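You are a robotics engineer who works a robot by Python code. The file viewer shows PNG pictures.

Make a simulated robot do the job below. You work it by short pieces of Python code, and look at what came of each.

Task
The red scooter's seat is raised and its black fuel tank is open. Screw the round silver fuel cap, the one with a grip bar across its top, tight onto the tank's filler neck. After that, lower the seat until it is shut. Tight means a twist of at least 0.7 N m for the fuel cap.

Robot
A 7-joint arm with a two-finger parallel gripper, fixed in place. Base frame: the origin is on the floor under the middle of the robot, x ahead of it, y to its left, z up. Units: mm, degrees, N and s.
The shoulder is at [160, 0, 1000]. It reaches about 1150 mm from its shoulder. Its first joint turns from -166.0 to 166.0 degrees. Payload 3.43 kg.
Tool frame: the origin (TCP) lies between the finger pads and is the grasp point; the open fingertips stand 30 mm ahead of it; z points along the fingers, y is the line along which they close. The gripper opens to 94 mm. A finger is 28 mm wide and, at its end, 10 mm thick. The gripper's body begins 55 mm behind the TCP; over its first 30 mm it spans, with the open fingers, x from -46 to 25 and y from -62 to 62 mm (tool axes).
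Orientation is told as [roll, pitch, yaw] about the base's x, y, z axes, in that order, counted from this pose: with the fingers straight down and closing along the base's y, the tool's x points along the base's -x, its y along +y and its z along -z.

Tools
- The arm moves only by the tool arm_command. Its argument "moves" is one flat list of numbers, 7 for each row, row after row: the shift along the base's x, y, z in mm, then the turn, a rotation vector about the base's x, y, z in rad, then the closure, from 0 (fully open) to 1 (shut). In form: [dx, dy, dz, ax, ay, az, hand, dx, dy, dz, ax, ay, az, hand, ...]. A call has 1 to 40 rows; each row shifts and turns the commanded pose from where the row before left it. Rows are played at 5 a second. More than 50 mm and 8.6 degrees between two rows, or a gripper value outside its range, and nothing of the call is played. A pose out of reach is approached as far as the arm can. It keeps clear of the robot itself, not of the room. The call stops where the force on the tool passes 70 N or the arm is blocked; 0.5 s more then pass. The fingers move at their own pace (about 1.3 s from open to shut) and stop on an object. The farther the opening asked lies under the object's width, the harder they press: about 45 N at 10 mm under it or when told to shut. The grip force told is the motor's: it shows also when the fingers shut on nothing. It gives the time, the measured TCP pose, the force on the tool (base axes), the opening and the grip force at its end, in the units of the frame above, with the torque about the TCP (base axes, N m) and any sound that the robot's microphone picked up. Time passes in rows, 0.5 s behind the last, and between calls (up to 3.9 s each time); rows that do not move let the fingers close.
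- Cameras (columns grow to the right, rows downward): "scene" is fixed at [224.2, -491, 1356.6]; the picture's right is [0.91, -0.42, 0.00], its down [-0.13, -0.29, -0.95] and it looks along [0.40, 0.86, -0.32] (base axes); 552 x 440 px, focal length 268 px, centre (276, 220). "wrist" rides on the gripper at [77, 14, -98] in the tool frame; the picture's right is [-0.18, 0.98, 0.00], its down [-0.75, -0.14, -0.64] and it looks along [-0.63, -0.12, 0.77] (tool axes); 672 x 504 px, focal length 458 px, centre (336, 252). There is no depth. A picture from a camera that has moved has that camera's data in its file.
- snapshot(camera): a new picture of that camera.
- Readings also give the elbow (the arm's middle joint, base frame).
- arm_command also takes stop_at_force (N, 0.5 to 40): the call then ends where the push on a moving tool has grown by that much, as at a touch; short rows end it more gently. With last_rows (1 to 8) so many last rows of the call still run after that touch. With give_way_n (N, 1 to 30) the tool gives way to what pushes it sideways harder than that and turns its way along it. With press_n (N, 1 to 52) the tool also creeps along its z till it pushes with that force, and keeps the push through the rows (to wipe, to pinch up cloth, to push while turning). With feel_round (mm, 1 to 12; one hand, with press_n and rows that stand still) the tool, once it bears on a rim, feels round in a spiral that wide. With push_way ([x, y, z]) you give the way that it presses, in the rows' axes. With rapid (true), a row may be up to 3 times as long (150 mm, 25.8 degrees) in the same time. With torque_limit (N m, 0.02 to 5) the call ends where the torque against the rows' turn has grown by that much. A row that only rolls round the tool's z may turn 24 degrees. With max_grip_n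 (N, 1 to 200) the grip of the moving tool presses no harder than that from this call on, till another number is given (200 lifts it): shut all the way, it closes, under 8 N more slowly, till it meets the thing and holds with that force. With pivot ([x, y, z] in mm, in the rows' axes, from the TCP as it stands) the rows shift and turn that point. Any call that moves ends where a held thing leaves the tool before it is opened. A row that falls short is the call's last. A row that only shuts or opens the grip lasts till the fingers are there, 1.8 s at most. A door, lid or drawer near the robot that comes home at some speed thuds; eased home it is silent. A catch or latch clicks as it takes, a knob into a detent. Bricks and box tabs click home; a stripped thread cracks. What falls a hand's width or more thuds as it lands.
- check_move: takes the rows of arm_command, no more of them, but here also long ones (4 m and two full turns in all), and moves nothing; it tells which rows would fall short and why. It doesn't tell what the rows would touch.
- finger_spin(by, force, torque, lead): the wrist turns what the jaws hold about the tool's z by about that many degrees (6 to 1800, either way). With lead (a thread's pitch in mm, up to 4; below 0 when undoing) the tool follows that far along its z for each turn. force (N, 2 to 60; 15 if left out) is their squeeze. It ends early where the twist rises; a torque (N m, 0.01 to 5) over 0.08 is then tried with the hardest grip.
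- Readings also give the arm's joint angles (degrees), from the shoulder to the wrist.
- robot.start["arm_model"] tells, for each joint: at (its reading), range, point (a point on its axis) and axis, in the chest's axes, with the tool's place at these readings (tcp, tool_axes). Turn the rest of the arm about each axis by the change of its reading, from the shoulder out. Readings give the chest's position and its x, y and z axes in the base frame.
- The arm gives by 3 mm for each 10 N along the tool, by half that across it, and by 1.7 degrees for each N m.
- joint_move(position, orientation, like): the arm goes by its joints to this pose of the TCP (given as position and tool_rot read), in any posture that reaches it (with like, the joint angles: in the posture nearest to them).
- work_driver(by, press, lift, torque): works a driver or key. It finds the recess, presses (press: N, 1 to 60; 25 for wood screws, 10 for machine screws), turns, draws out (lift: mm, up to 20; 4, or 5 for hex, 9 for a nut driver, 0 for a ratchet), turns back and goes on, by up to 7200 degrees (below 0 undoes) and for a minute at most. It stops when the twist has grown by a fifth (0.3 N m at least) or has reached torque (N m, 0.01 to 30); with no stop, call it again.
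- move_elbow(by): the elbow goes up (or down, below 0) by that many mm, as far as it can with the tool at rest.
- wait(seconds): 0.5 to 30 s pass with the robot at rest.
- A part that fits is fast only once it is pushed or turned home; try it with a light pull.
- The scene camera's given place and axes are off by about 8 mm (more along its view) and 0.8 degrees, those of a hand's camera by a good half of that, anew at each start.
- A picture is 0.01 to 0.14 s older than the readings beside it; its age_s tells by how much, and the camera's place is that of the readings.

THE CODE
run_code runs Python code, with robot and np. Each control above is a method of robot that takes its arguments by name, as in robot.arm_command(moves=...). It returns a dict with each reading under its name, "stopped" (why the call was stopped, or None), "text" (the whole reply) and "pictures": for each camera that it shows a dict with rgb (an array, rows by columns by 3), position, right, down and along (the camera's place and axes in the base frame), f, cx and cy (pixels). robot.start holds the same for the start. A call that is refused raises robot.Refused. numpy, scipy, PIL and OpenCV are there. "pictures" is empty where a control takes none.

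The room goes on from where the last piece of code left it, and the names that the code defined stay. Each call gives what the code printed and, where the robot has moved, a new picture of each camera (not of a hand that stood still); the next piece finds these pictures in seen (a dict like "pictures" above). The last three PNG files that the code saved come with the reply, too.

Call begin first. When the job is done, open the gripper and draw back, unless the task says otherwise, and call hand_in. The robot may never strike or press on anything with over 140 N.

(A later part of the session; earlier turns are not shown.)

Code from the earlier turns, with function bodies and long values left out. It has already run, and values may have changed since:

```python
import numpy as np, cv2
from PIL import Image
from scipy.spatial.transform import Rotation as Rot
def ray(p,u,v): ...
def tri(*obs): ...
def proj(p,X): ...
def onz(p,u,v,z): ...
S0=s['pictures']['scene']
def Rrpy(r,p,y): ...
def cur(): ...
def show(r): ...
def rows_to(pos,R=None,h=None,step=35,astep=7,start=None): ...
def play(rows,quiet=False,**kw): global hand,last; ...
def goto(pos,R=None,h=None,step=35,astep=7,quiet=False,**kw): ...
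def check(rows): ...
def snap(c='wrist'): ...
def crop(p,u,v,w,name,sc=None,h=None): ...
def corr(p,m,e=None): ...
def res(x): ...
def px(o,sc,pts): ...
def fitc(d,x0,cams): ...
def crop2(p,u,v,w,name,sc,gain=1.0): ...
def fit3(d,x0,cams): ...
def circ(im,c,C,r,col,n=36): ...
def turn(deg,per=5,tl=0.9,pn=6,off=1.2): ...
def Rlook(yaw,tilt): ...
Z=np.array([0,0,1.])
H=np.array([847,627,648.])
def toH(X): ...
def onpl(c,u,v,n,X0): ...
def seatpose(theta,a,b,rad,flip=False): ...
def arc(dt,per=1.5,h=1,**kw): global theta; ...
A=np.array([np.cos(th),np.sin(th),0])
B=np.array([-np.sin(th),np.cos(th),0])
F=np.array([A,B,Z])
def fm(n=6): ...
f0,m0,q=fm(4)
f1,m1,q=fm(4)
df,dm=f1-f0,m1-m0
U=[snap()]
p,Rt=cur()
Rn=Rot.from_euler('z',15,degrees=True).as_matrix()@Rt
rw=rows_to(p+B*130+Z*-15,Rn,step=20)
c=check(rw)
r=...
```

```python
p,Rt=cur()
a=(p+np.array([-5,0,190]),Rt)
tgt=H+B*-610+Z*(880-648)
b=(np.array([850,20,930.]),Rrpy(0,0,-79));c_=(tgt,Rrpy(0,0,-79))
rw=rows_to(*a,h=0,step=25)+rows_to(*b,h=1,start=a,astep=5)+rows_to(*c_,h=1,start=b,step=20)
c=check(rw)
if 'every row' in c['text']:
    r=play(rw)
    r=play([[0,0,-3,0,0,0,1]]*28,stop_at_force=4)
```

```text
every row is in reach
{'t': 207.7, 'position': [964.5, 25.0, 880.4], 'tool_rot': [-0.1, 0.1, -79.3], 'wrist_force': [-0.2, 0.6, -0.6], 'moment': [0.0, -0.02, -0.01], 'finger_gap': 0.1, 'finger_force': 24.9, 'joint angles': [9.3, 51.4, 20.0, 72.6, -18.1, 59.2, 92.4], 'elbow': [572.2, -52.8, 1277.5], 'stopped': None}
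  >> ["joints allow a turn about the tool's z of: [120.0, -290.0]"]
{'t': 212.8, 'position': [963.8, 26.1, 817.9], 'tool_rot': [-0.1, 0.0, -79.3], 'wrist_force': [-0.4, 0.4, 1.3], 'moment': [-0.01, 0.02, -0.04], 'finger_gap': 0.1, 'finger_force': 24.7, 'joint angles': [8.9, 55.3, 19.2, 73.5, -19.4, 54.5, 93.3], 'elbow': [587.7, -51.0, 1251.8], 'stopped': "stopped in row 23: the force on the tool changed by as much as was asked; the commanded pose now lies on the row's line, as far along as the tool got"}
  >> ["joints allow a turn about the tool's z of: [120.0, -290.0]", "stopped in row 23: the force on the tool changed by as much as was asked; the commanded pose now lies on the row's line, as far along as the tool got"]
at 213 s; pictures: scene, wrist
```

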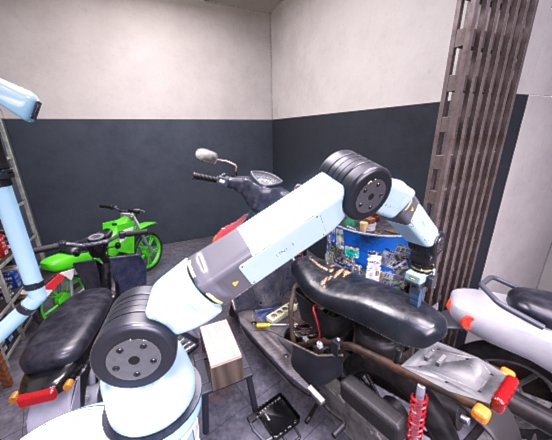

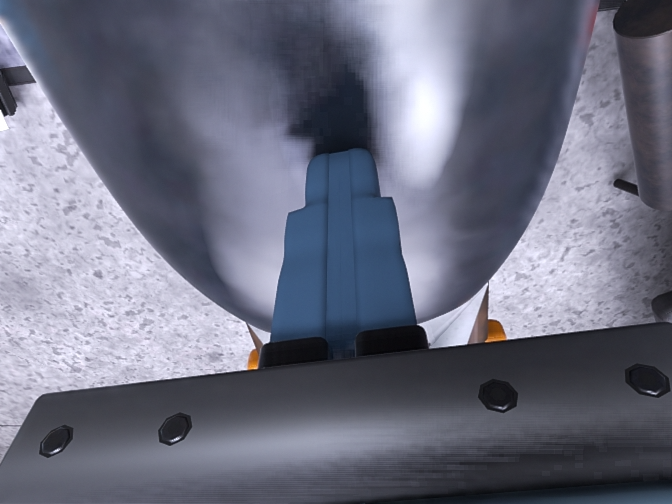

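```python
for k in range(8):
    r=play([[0,0,-1,0,0,0,1]]*2+[[0,0,0,0,0,0,1]]*2,quiet=True)
    print(r['position'],r.get('mean force'),r['stopped'],[l for l in r['text'].split('\n') if not l.startswith(('t:','position','tool_rot','wrist_force','moment','finger_','joint','elbow','chest','mean'))])
    if r['wrist_force'][2]>32: break
r=play([[0,0,3,0,0,0,1]]*5+[[0,0,10,0,0,0,1]]*2)
```

```text
[963.8, 26.1, 817.8] [-3.01, 0.02, 7.53] None []
[963.7, 26.2, 817.7] [-0.52, -0.85, 9.12] None []
[963.7, 26.3, 817.6] [-1.1, -0.61, 14.6] None []
[963.7, 26.3, 817.6] [-1.72, -0.3, 18.47] None []
[963.8, 26.4, 817.5] [-4.99, 0.83, 23.29] None []
[963.9, 26.4, 817.5] [-6.27, -1.46, 25.57] None []
[963.8, 26.5, 817.4] [-3.03, -0.19, 28.99] None []
[963.8, 26.5, 817.4] [-6.29, 0.54, 33.37] None []
{'t': 221.7, 'position': [965.3, 25.6, 836.5], 'tool_rot': [-0.1, 0.0, -79.3], 'wrist_force': [0.8, 0.1, 0.1], 'moment': [0.03, -0.01, -0.02], 'finger_gap': 0.1, 'finger_force': 25.1, 'joint angles': [8.8, 54.0, 18.9, 73.4, -18.5, 55.6, 92.7], 'elbow': [584.0, -51.1, 1259.9], 'stopped': None}
  >> ["joints allow a turn about the tool's z of: [120.0, -290.0]"]
at 222 s; pictures: scene, wrist
```

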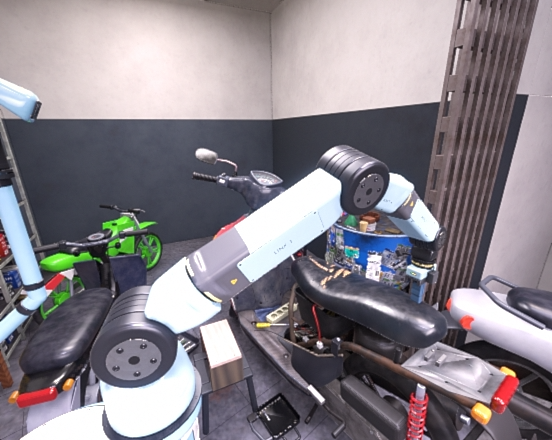

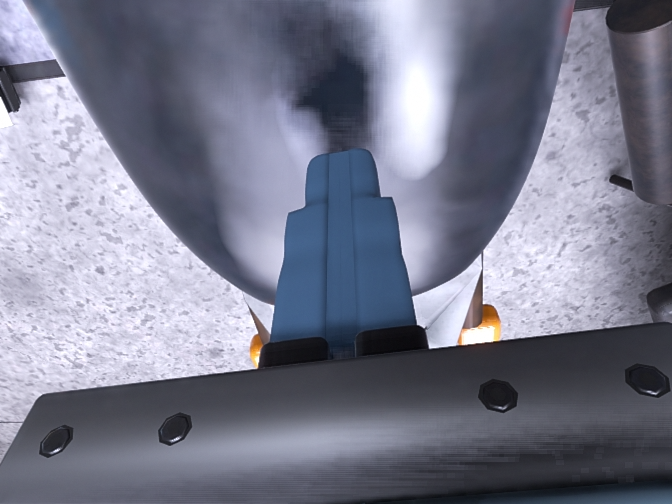

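```python
a=(np.array([900,30,930.]),Rrpy(0,0,-60))
pp=H+A*-250+B*-540
b=(np.array([pp[0],pp[1],900.]),Rlook(11,25));c_=(np.array([pp[0],pp[1],672.]),Rlook(11,50))
rw=rows_to(*a,h=0,step=25)+rows_to(*b,h=0,start=a)+rows_to(*c_,h=0,start=b,step=20)
c=check(rw)
if 'every row' in c['text']:
    r=play(rw,max_grip_n=200);robot.wait(seconds=0.5);U.append(snap())
    Image.fromarray(np.clip(U[-1]['rgb']*1.5,0,255).astype(np.uint8)).rotate(180).resize((1680,1260),Image.LANCZOS).save('c1.png')
```

```text
every row is in reach
{'t': 228.3, 'position': [704.4, 48.9, 673.5], 'tool_rot': [0.1, -49.7, 11.3], 'wrist_force': [0.4, -0.4, 0.1], 'moment': [0.01, -0.03, 0.01], 'finger_gap': 93.1, 'finger_force': 0.1, 'joint angles': [-28.8, 60.6, -26.7, 135.8, -13.2, -65.3, 25.7], 'elbow': [569.1, 200.4, 1210.2], 'stopped': None}
  >> ["joints allow a turn about the tool's z of: [290.0, -270.0]"]
at 229 s; pictures: scene, wrist, c1.png
```

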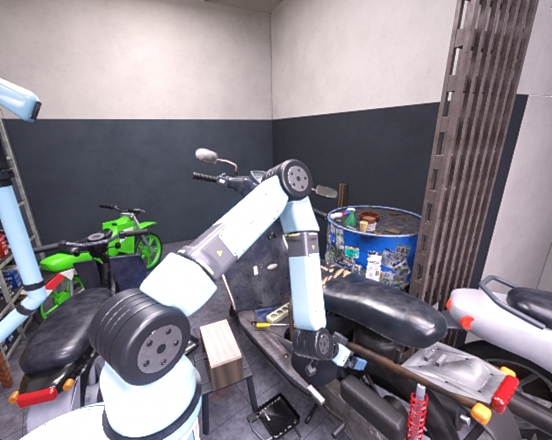

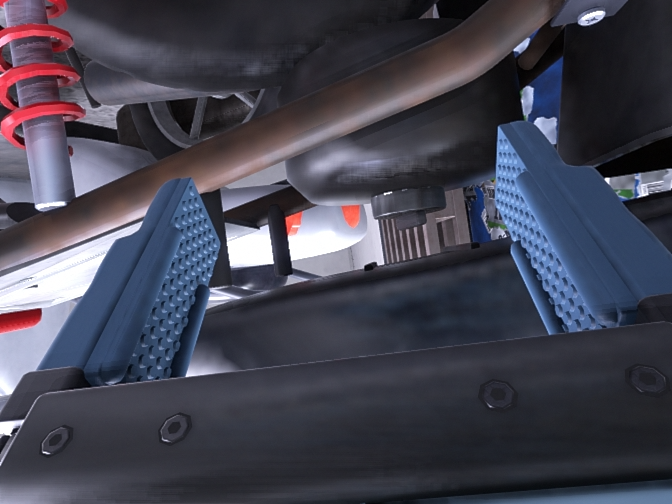

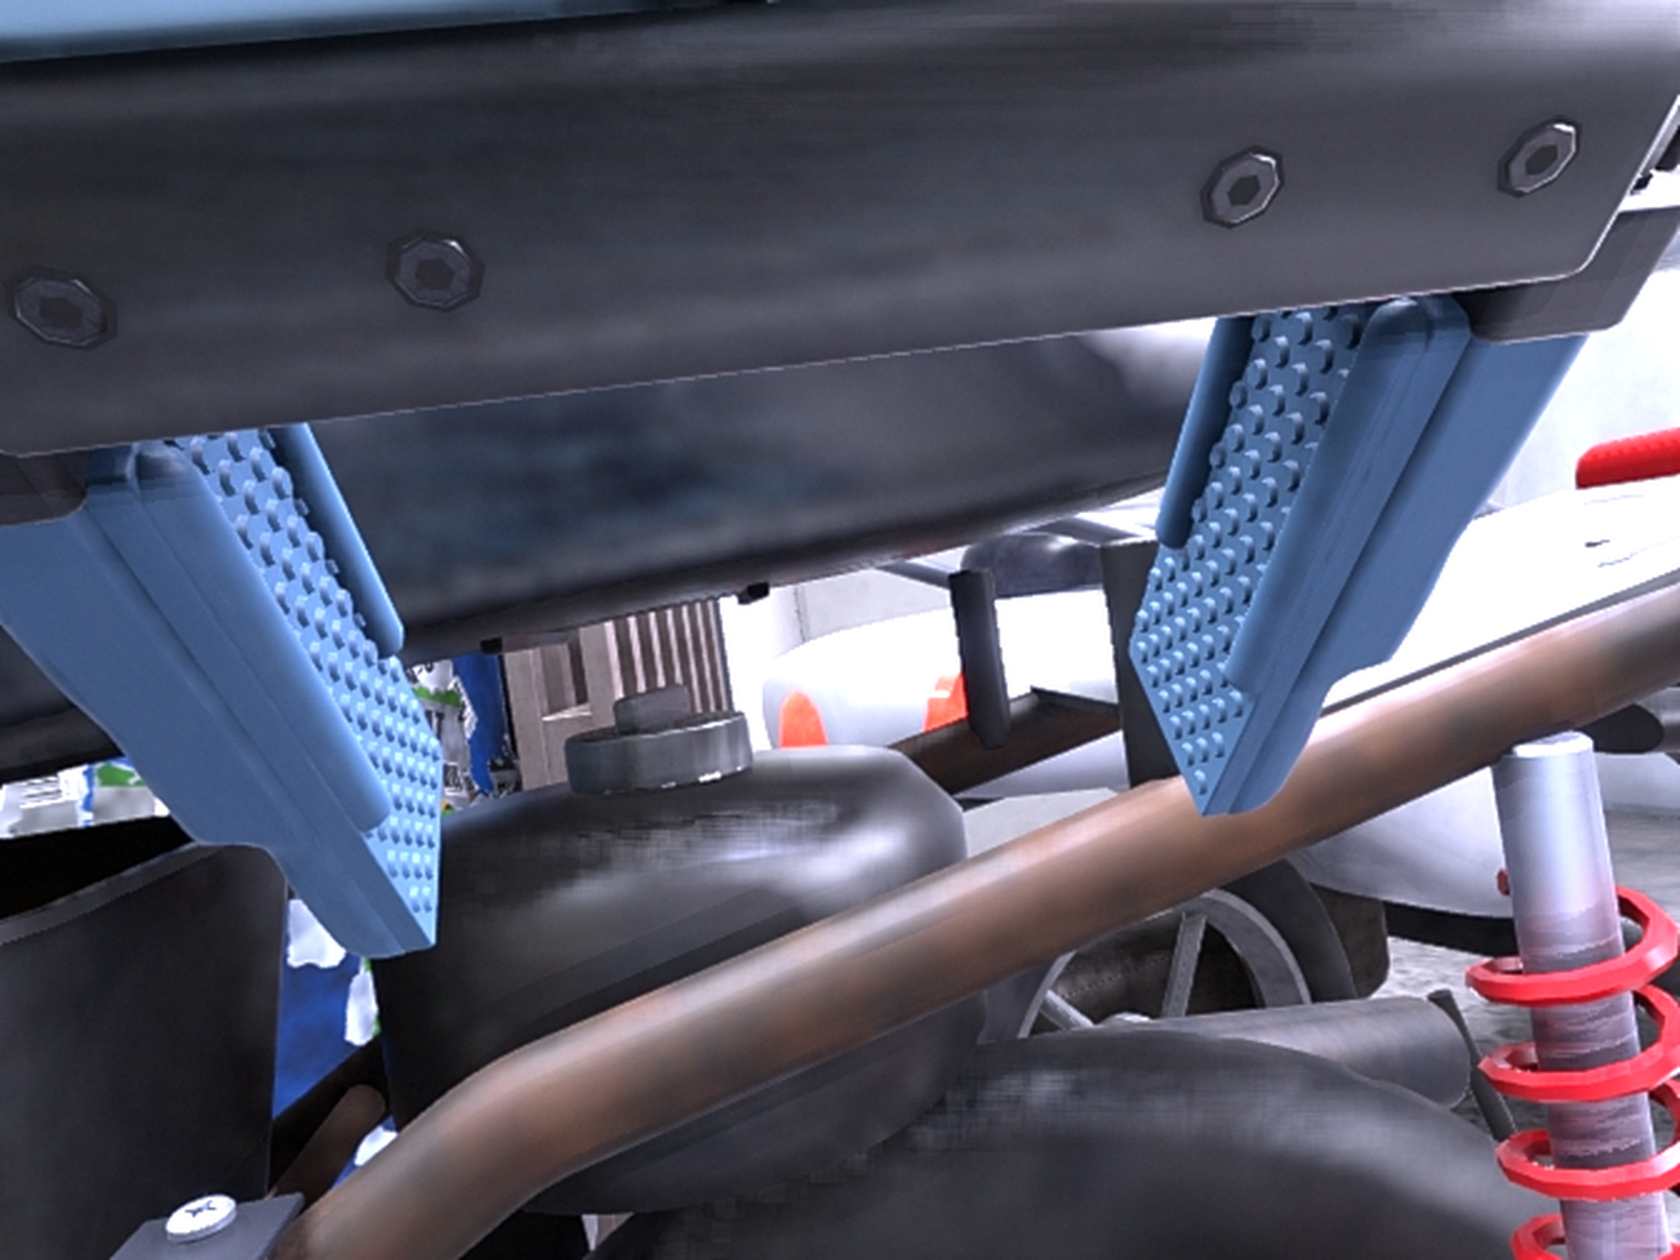

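```python
p,Rt=cur()
rw=rows_to(p+B*380-A*50,Rt,h=0,step=25)
c=check(rw)
if 'every row' in c['text']:
    r=play(rw);robot.wait(seconds=0.5);U.append(snap())
    Image.fromarray(np.clip(U[-1]['rgb']*1.7,0,255).astype(np.uint8)).rotate(180).resize((1680,1260),Image.LANCZOS).save('c1.png')
```

```text
every row is in reach
{'t': 232.4, 'position': [582.2, 414.2, 673.3], 'tool_rot': [0.0, -49.7, 11.3], 'wrist_force': [-0.5, -0.2, 0.7], 'moment': [-0.02, -0.01, -0.02], 'finger_gap': 93.1, 'finger_force': 0.1, 'joint angles': [-68.2, 56.5, -14.5, 126.1, 39.2, -42.5, 13.6], 'elbow': [333.9, 405.2, 1239.2], 'stopped': None}
  >> ["joints allow a turn about the tool's z of: [250.0, -320.0]"]
at 233 s; pictures: scene, wrist, c1.png
```

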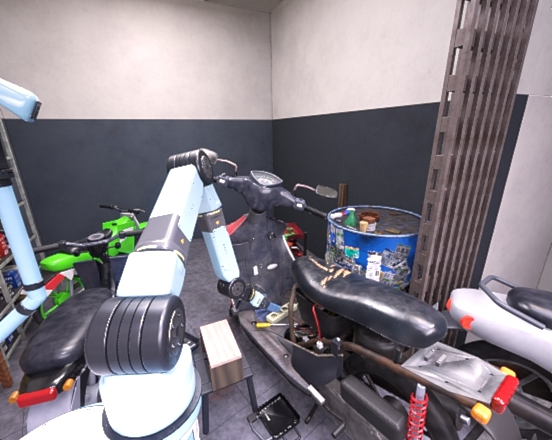

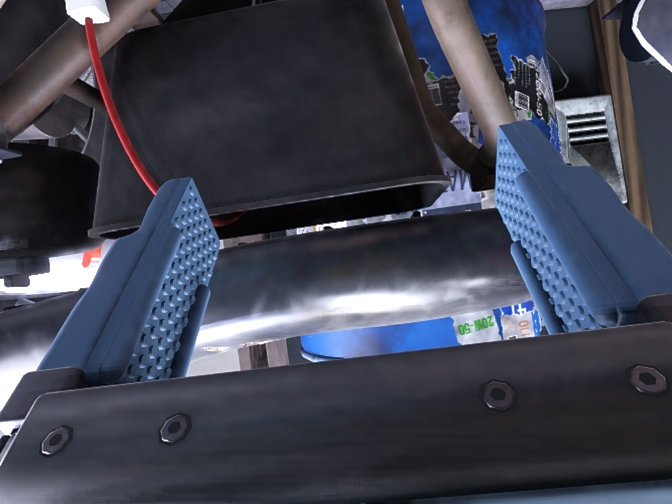

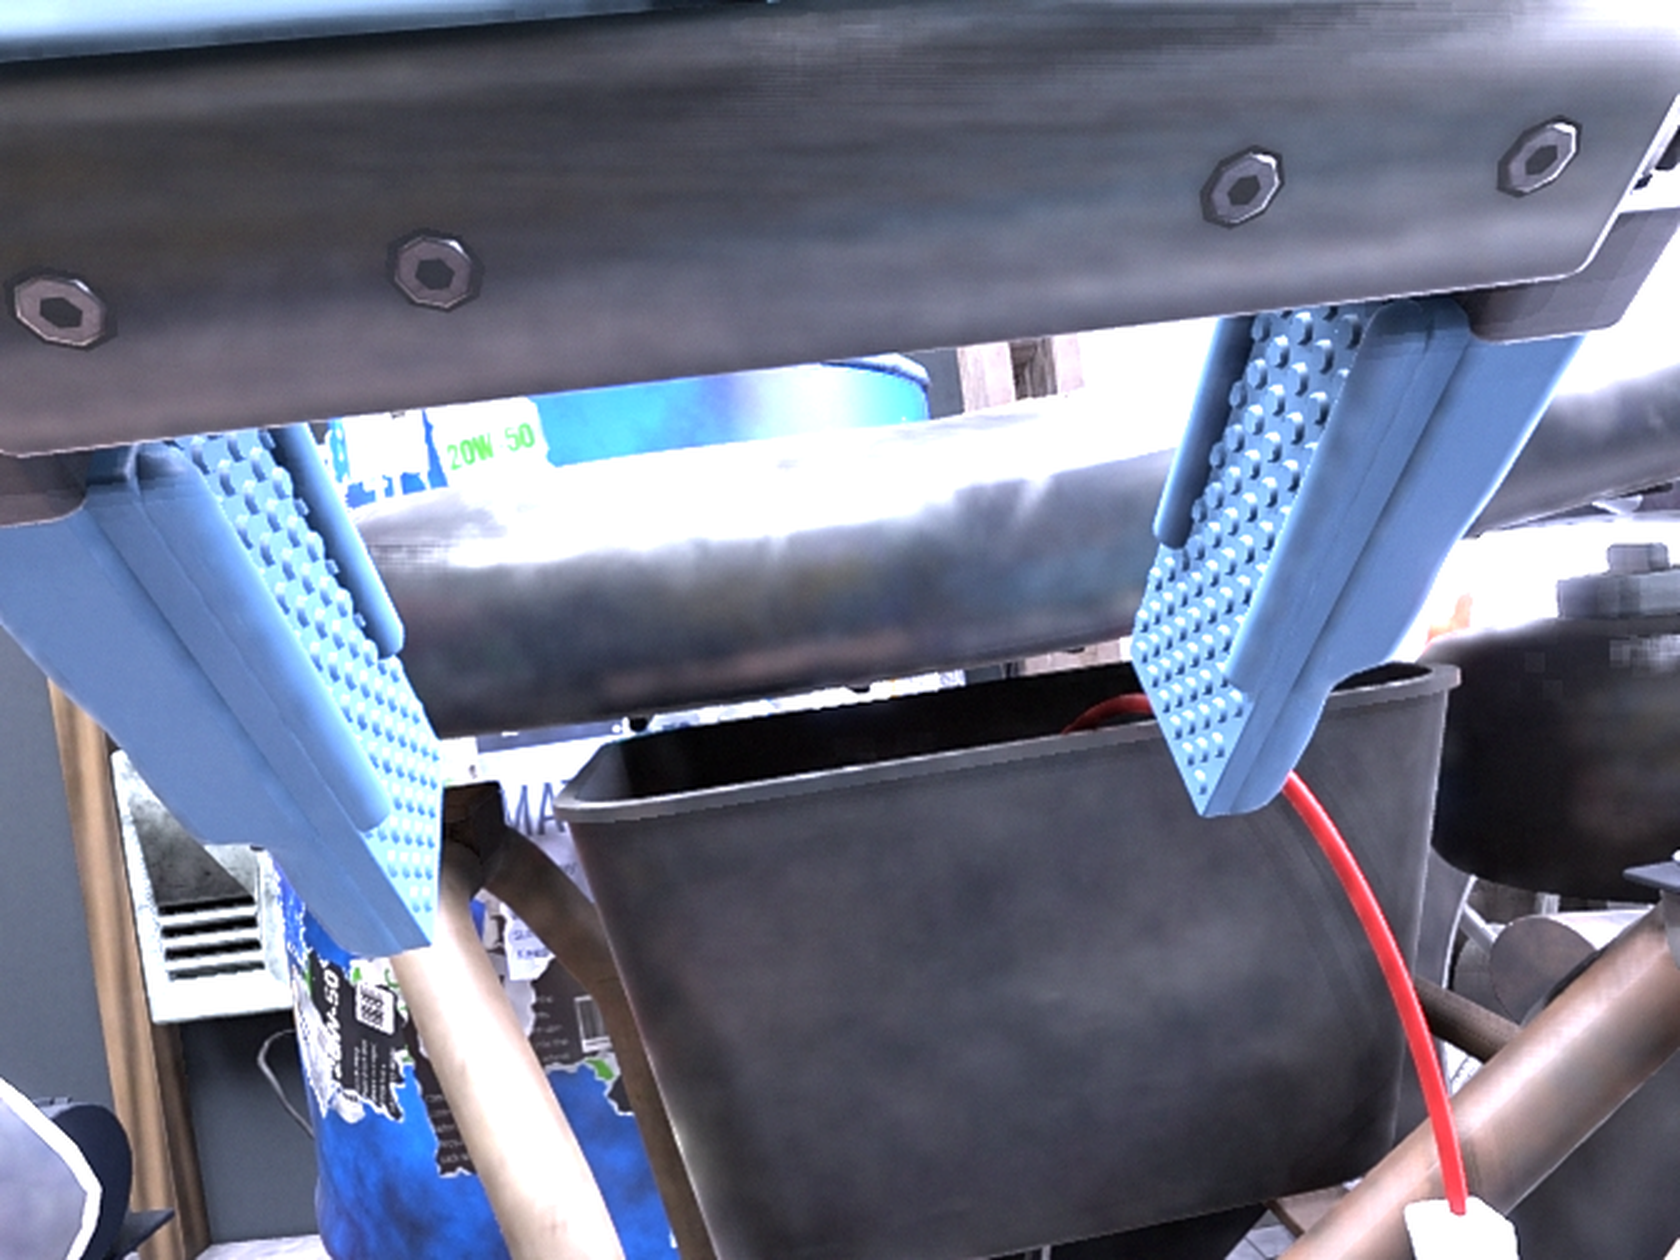

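```python
a=(np.array([570,350,950.]),Rlook(5,20));b=(np.array([571.5,251.2,1300.]),Rrpy(0,0,0))
rw=rows_to(*a,h=0,step=30)+rows_to(*b,h=0,start=a,step=30)
c=check(rw)
if 'every row' in c['text']:
    r=play(rw);robot.wait(seconds=1)
    Image.fromarray(np.hstack([S0['rgb'][110:,170:],snap('scene')['rgb'][110:,170:]])).resize((1528,660),Image.LANCZOS).save('c1.png')
```

```text
every row is in reach
{'t': 238.0, 'position': [574.0, 249.8, 1301.0], 'tool_rot': [-0.2, -0.3, -0.1], 'wrist_force': [-0.3, 0.8, 0.5], 'moment': [-0.05, -0.01, 0.02], 'finger_gap': 93.1, 'finger_force': 0.0, 'joint angles': [-114.2, 17.1, -100.8, 94.9, 16.4, 88.3, 12.5], 'elbow': [143.1, 145.8, 1477.7], 'stopped': None}
  >> ["joints allow a turn about the tool's z of: [200.0, -200.0]"]
at 239 s; pictures: scene, wrist, c1.png
```

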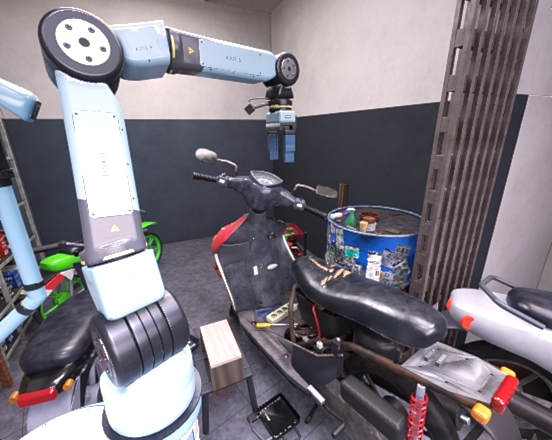

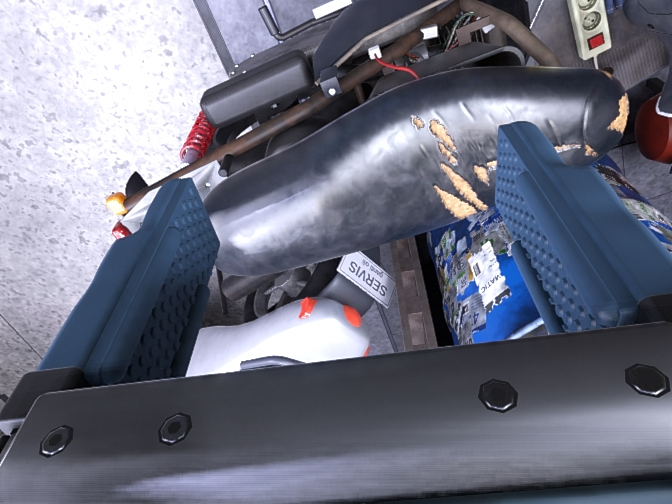

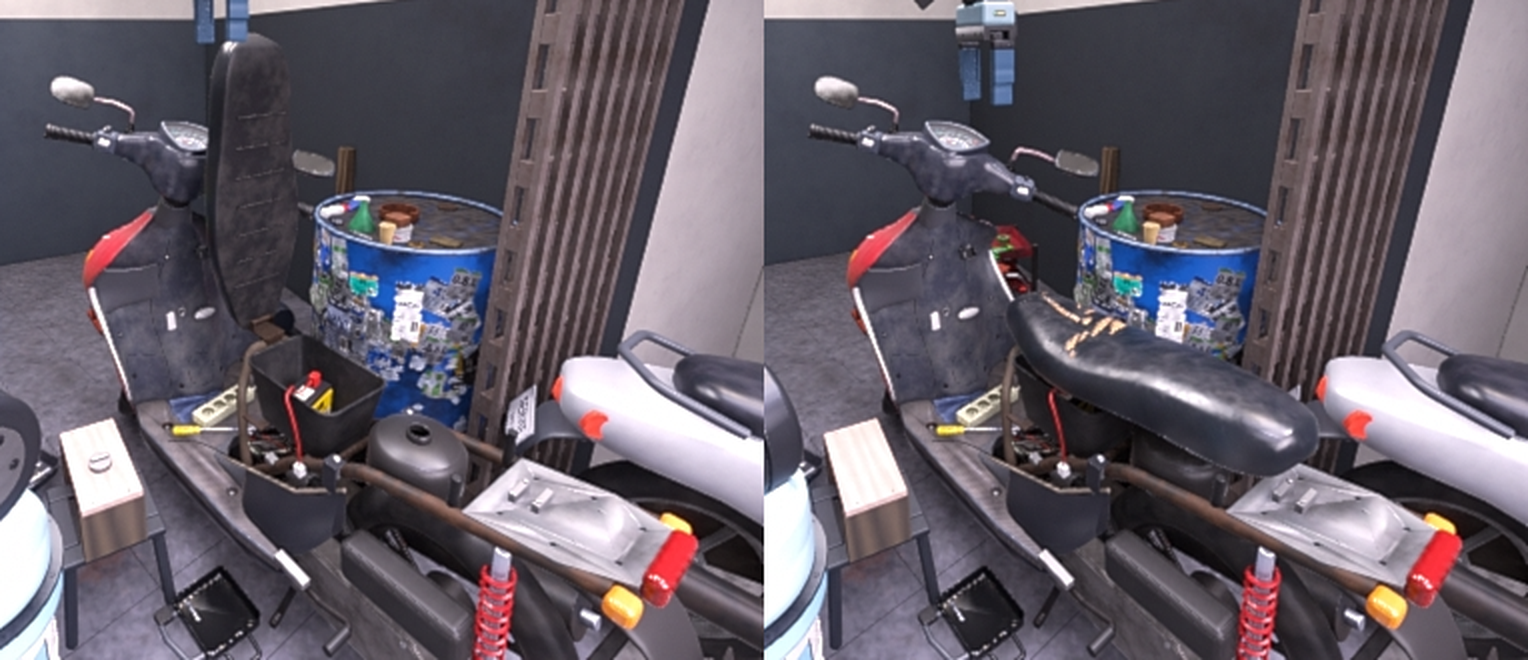

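Request:
hand_in()

```text
Handed in.
```

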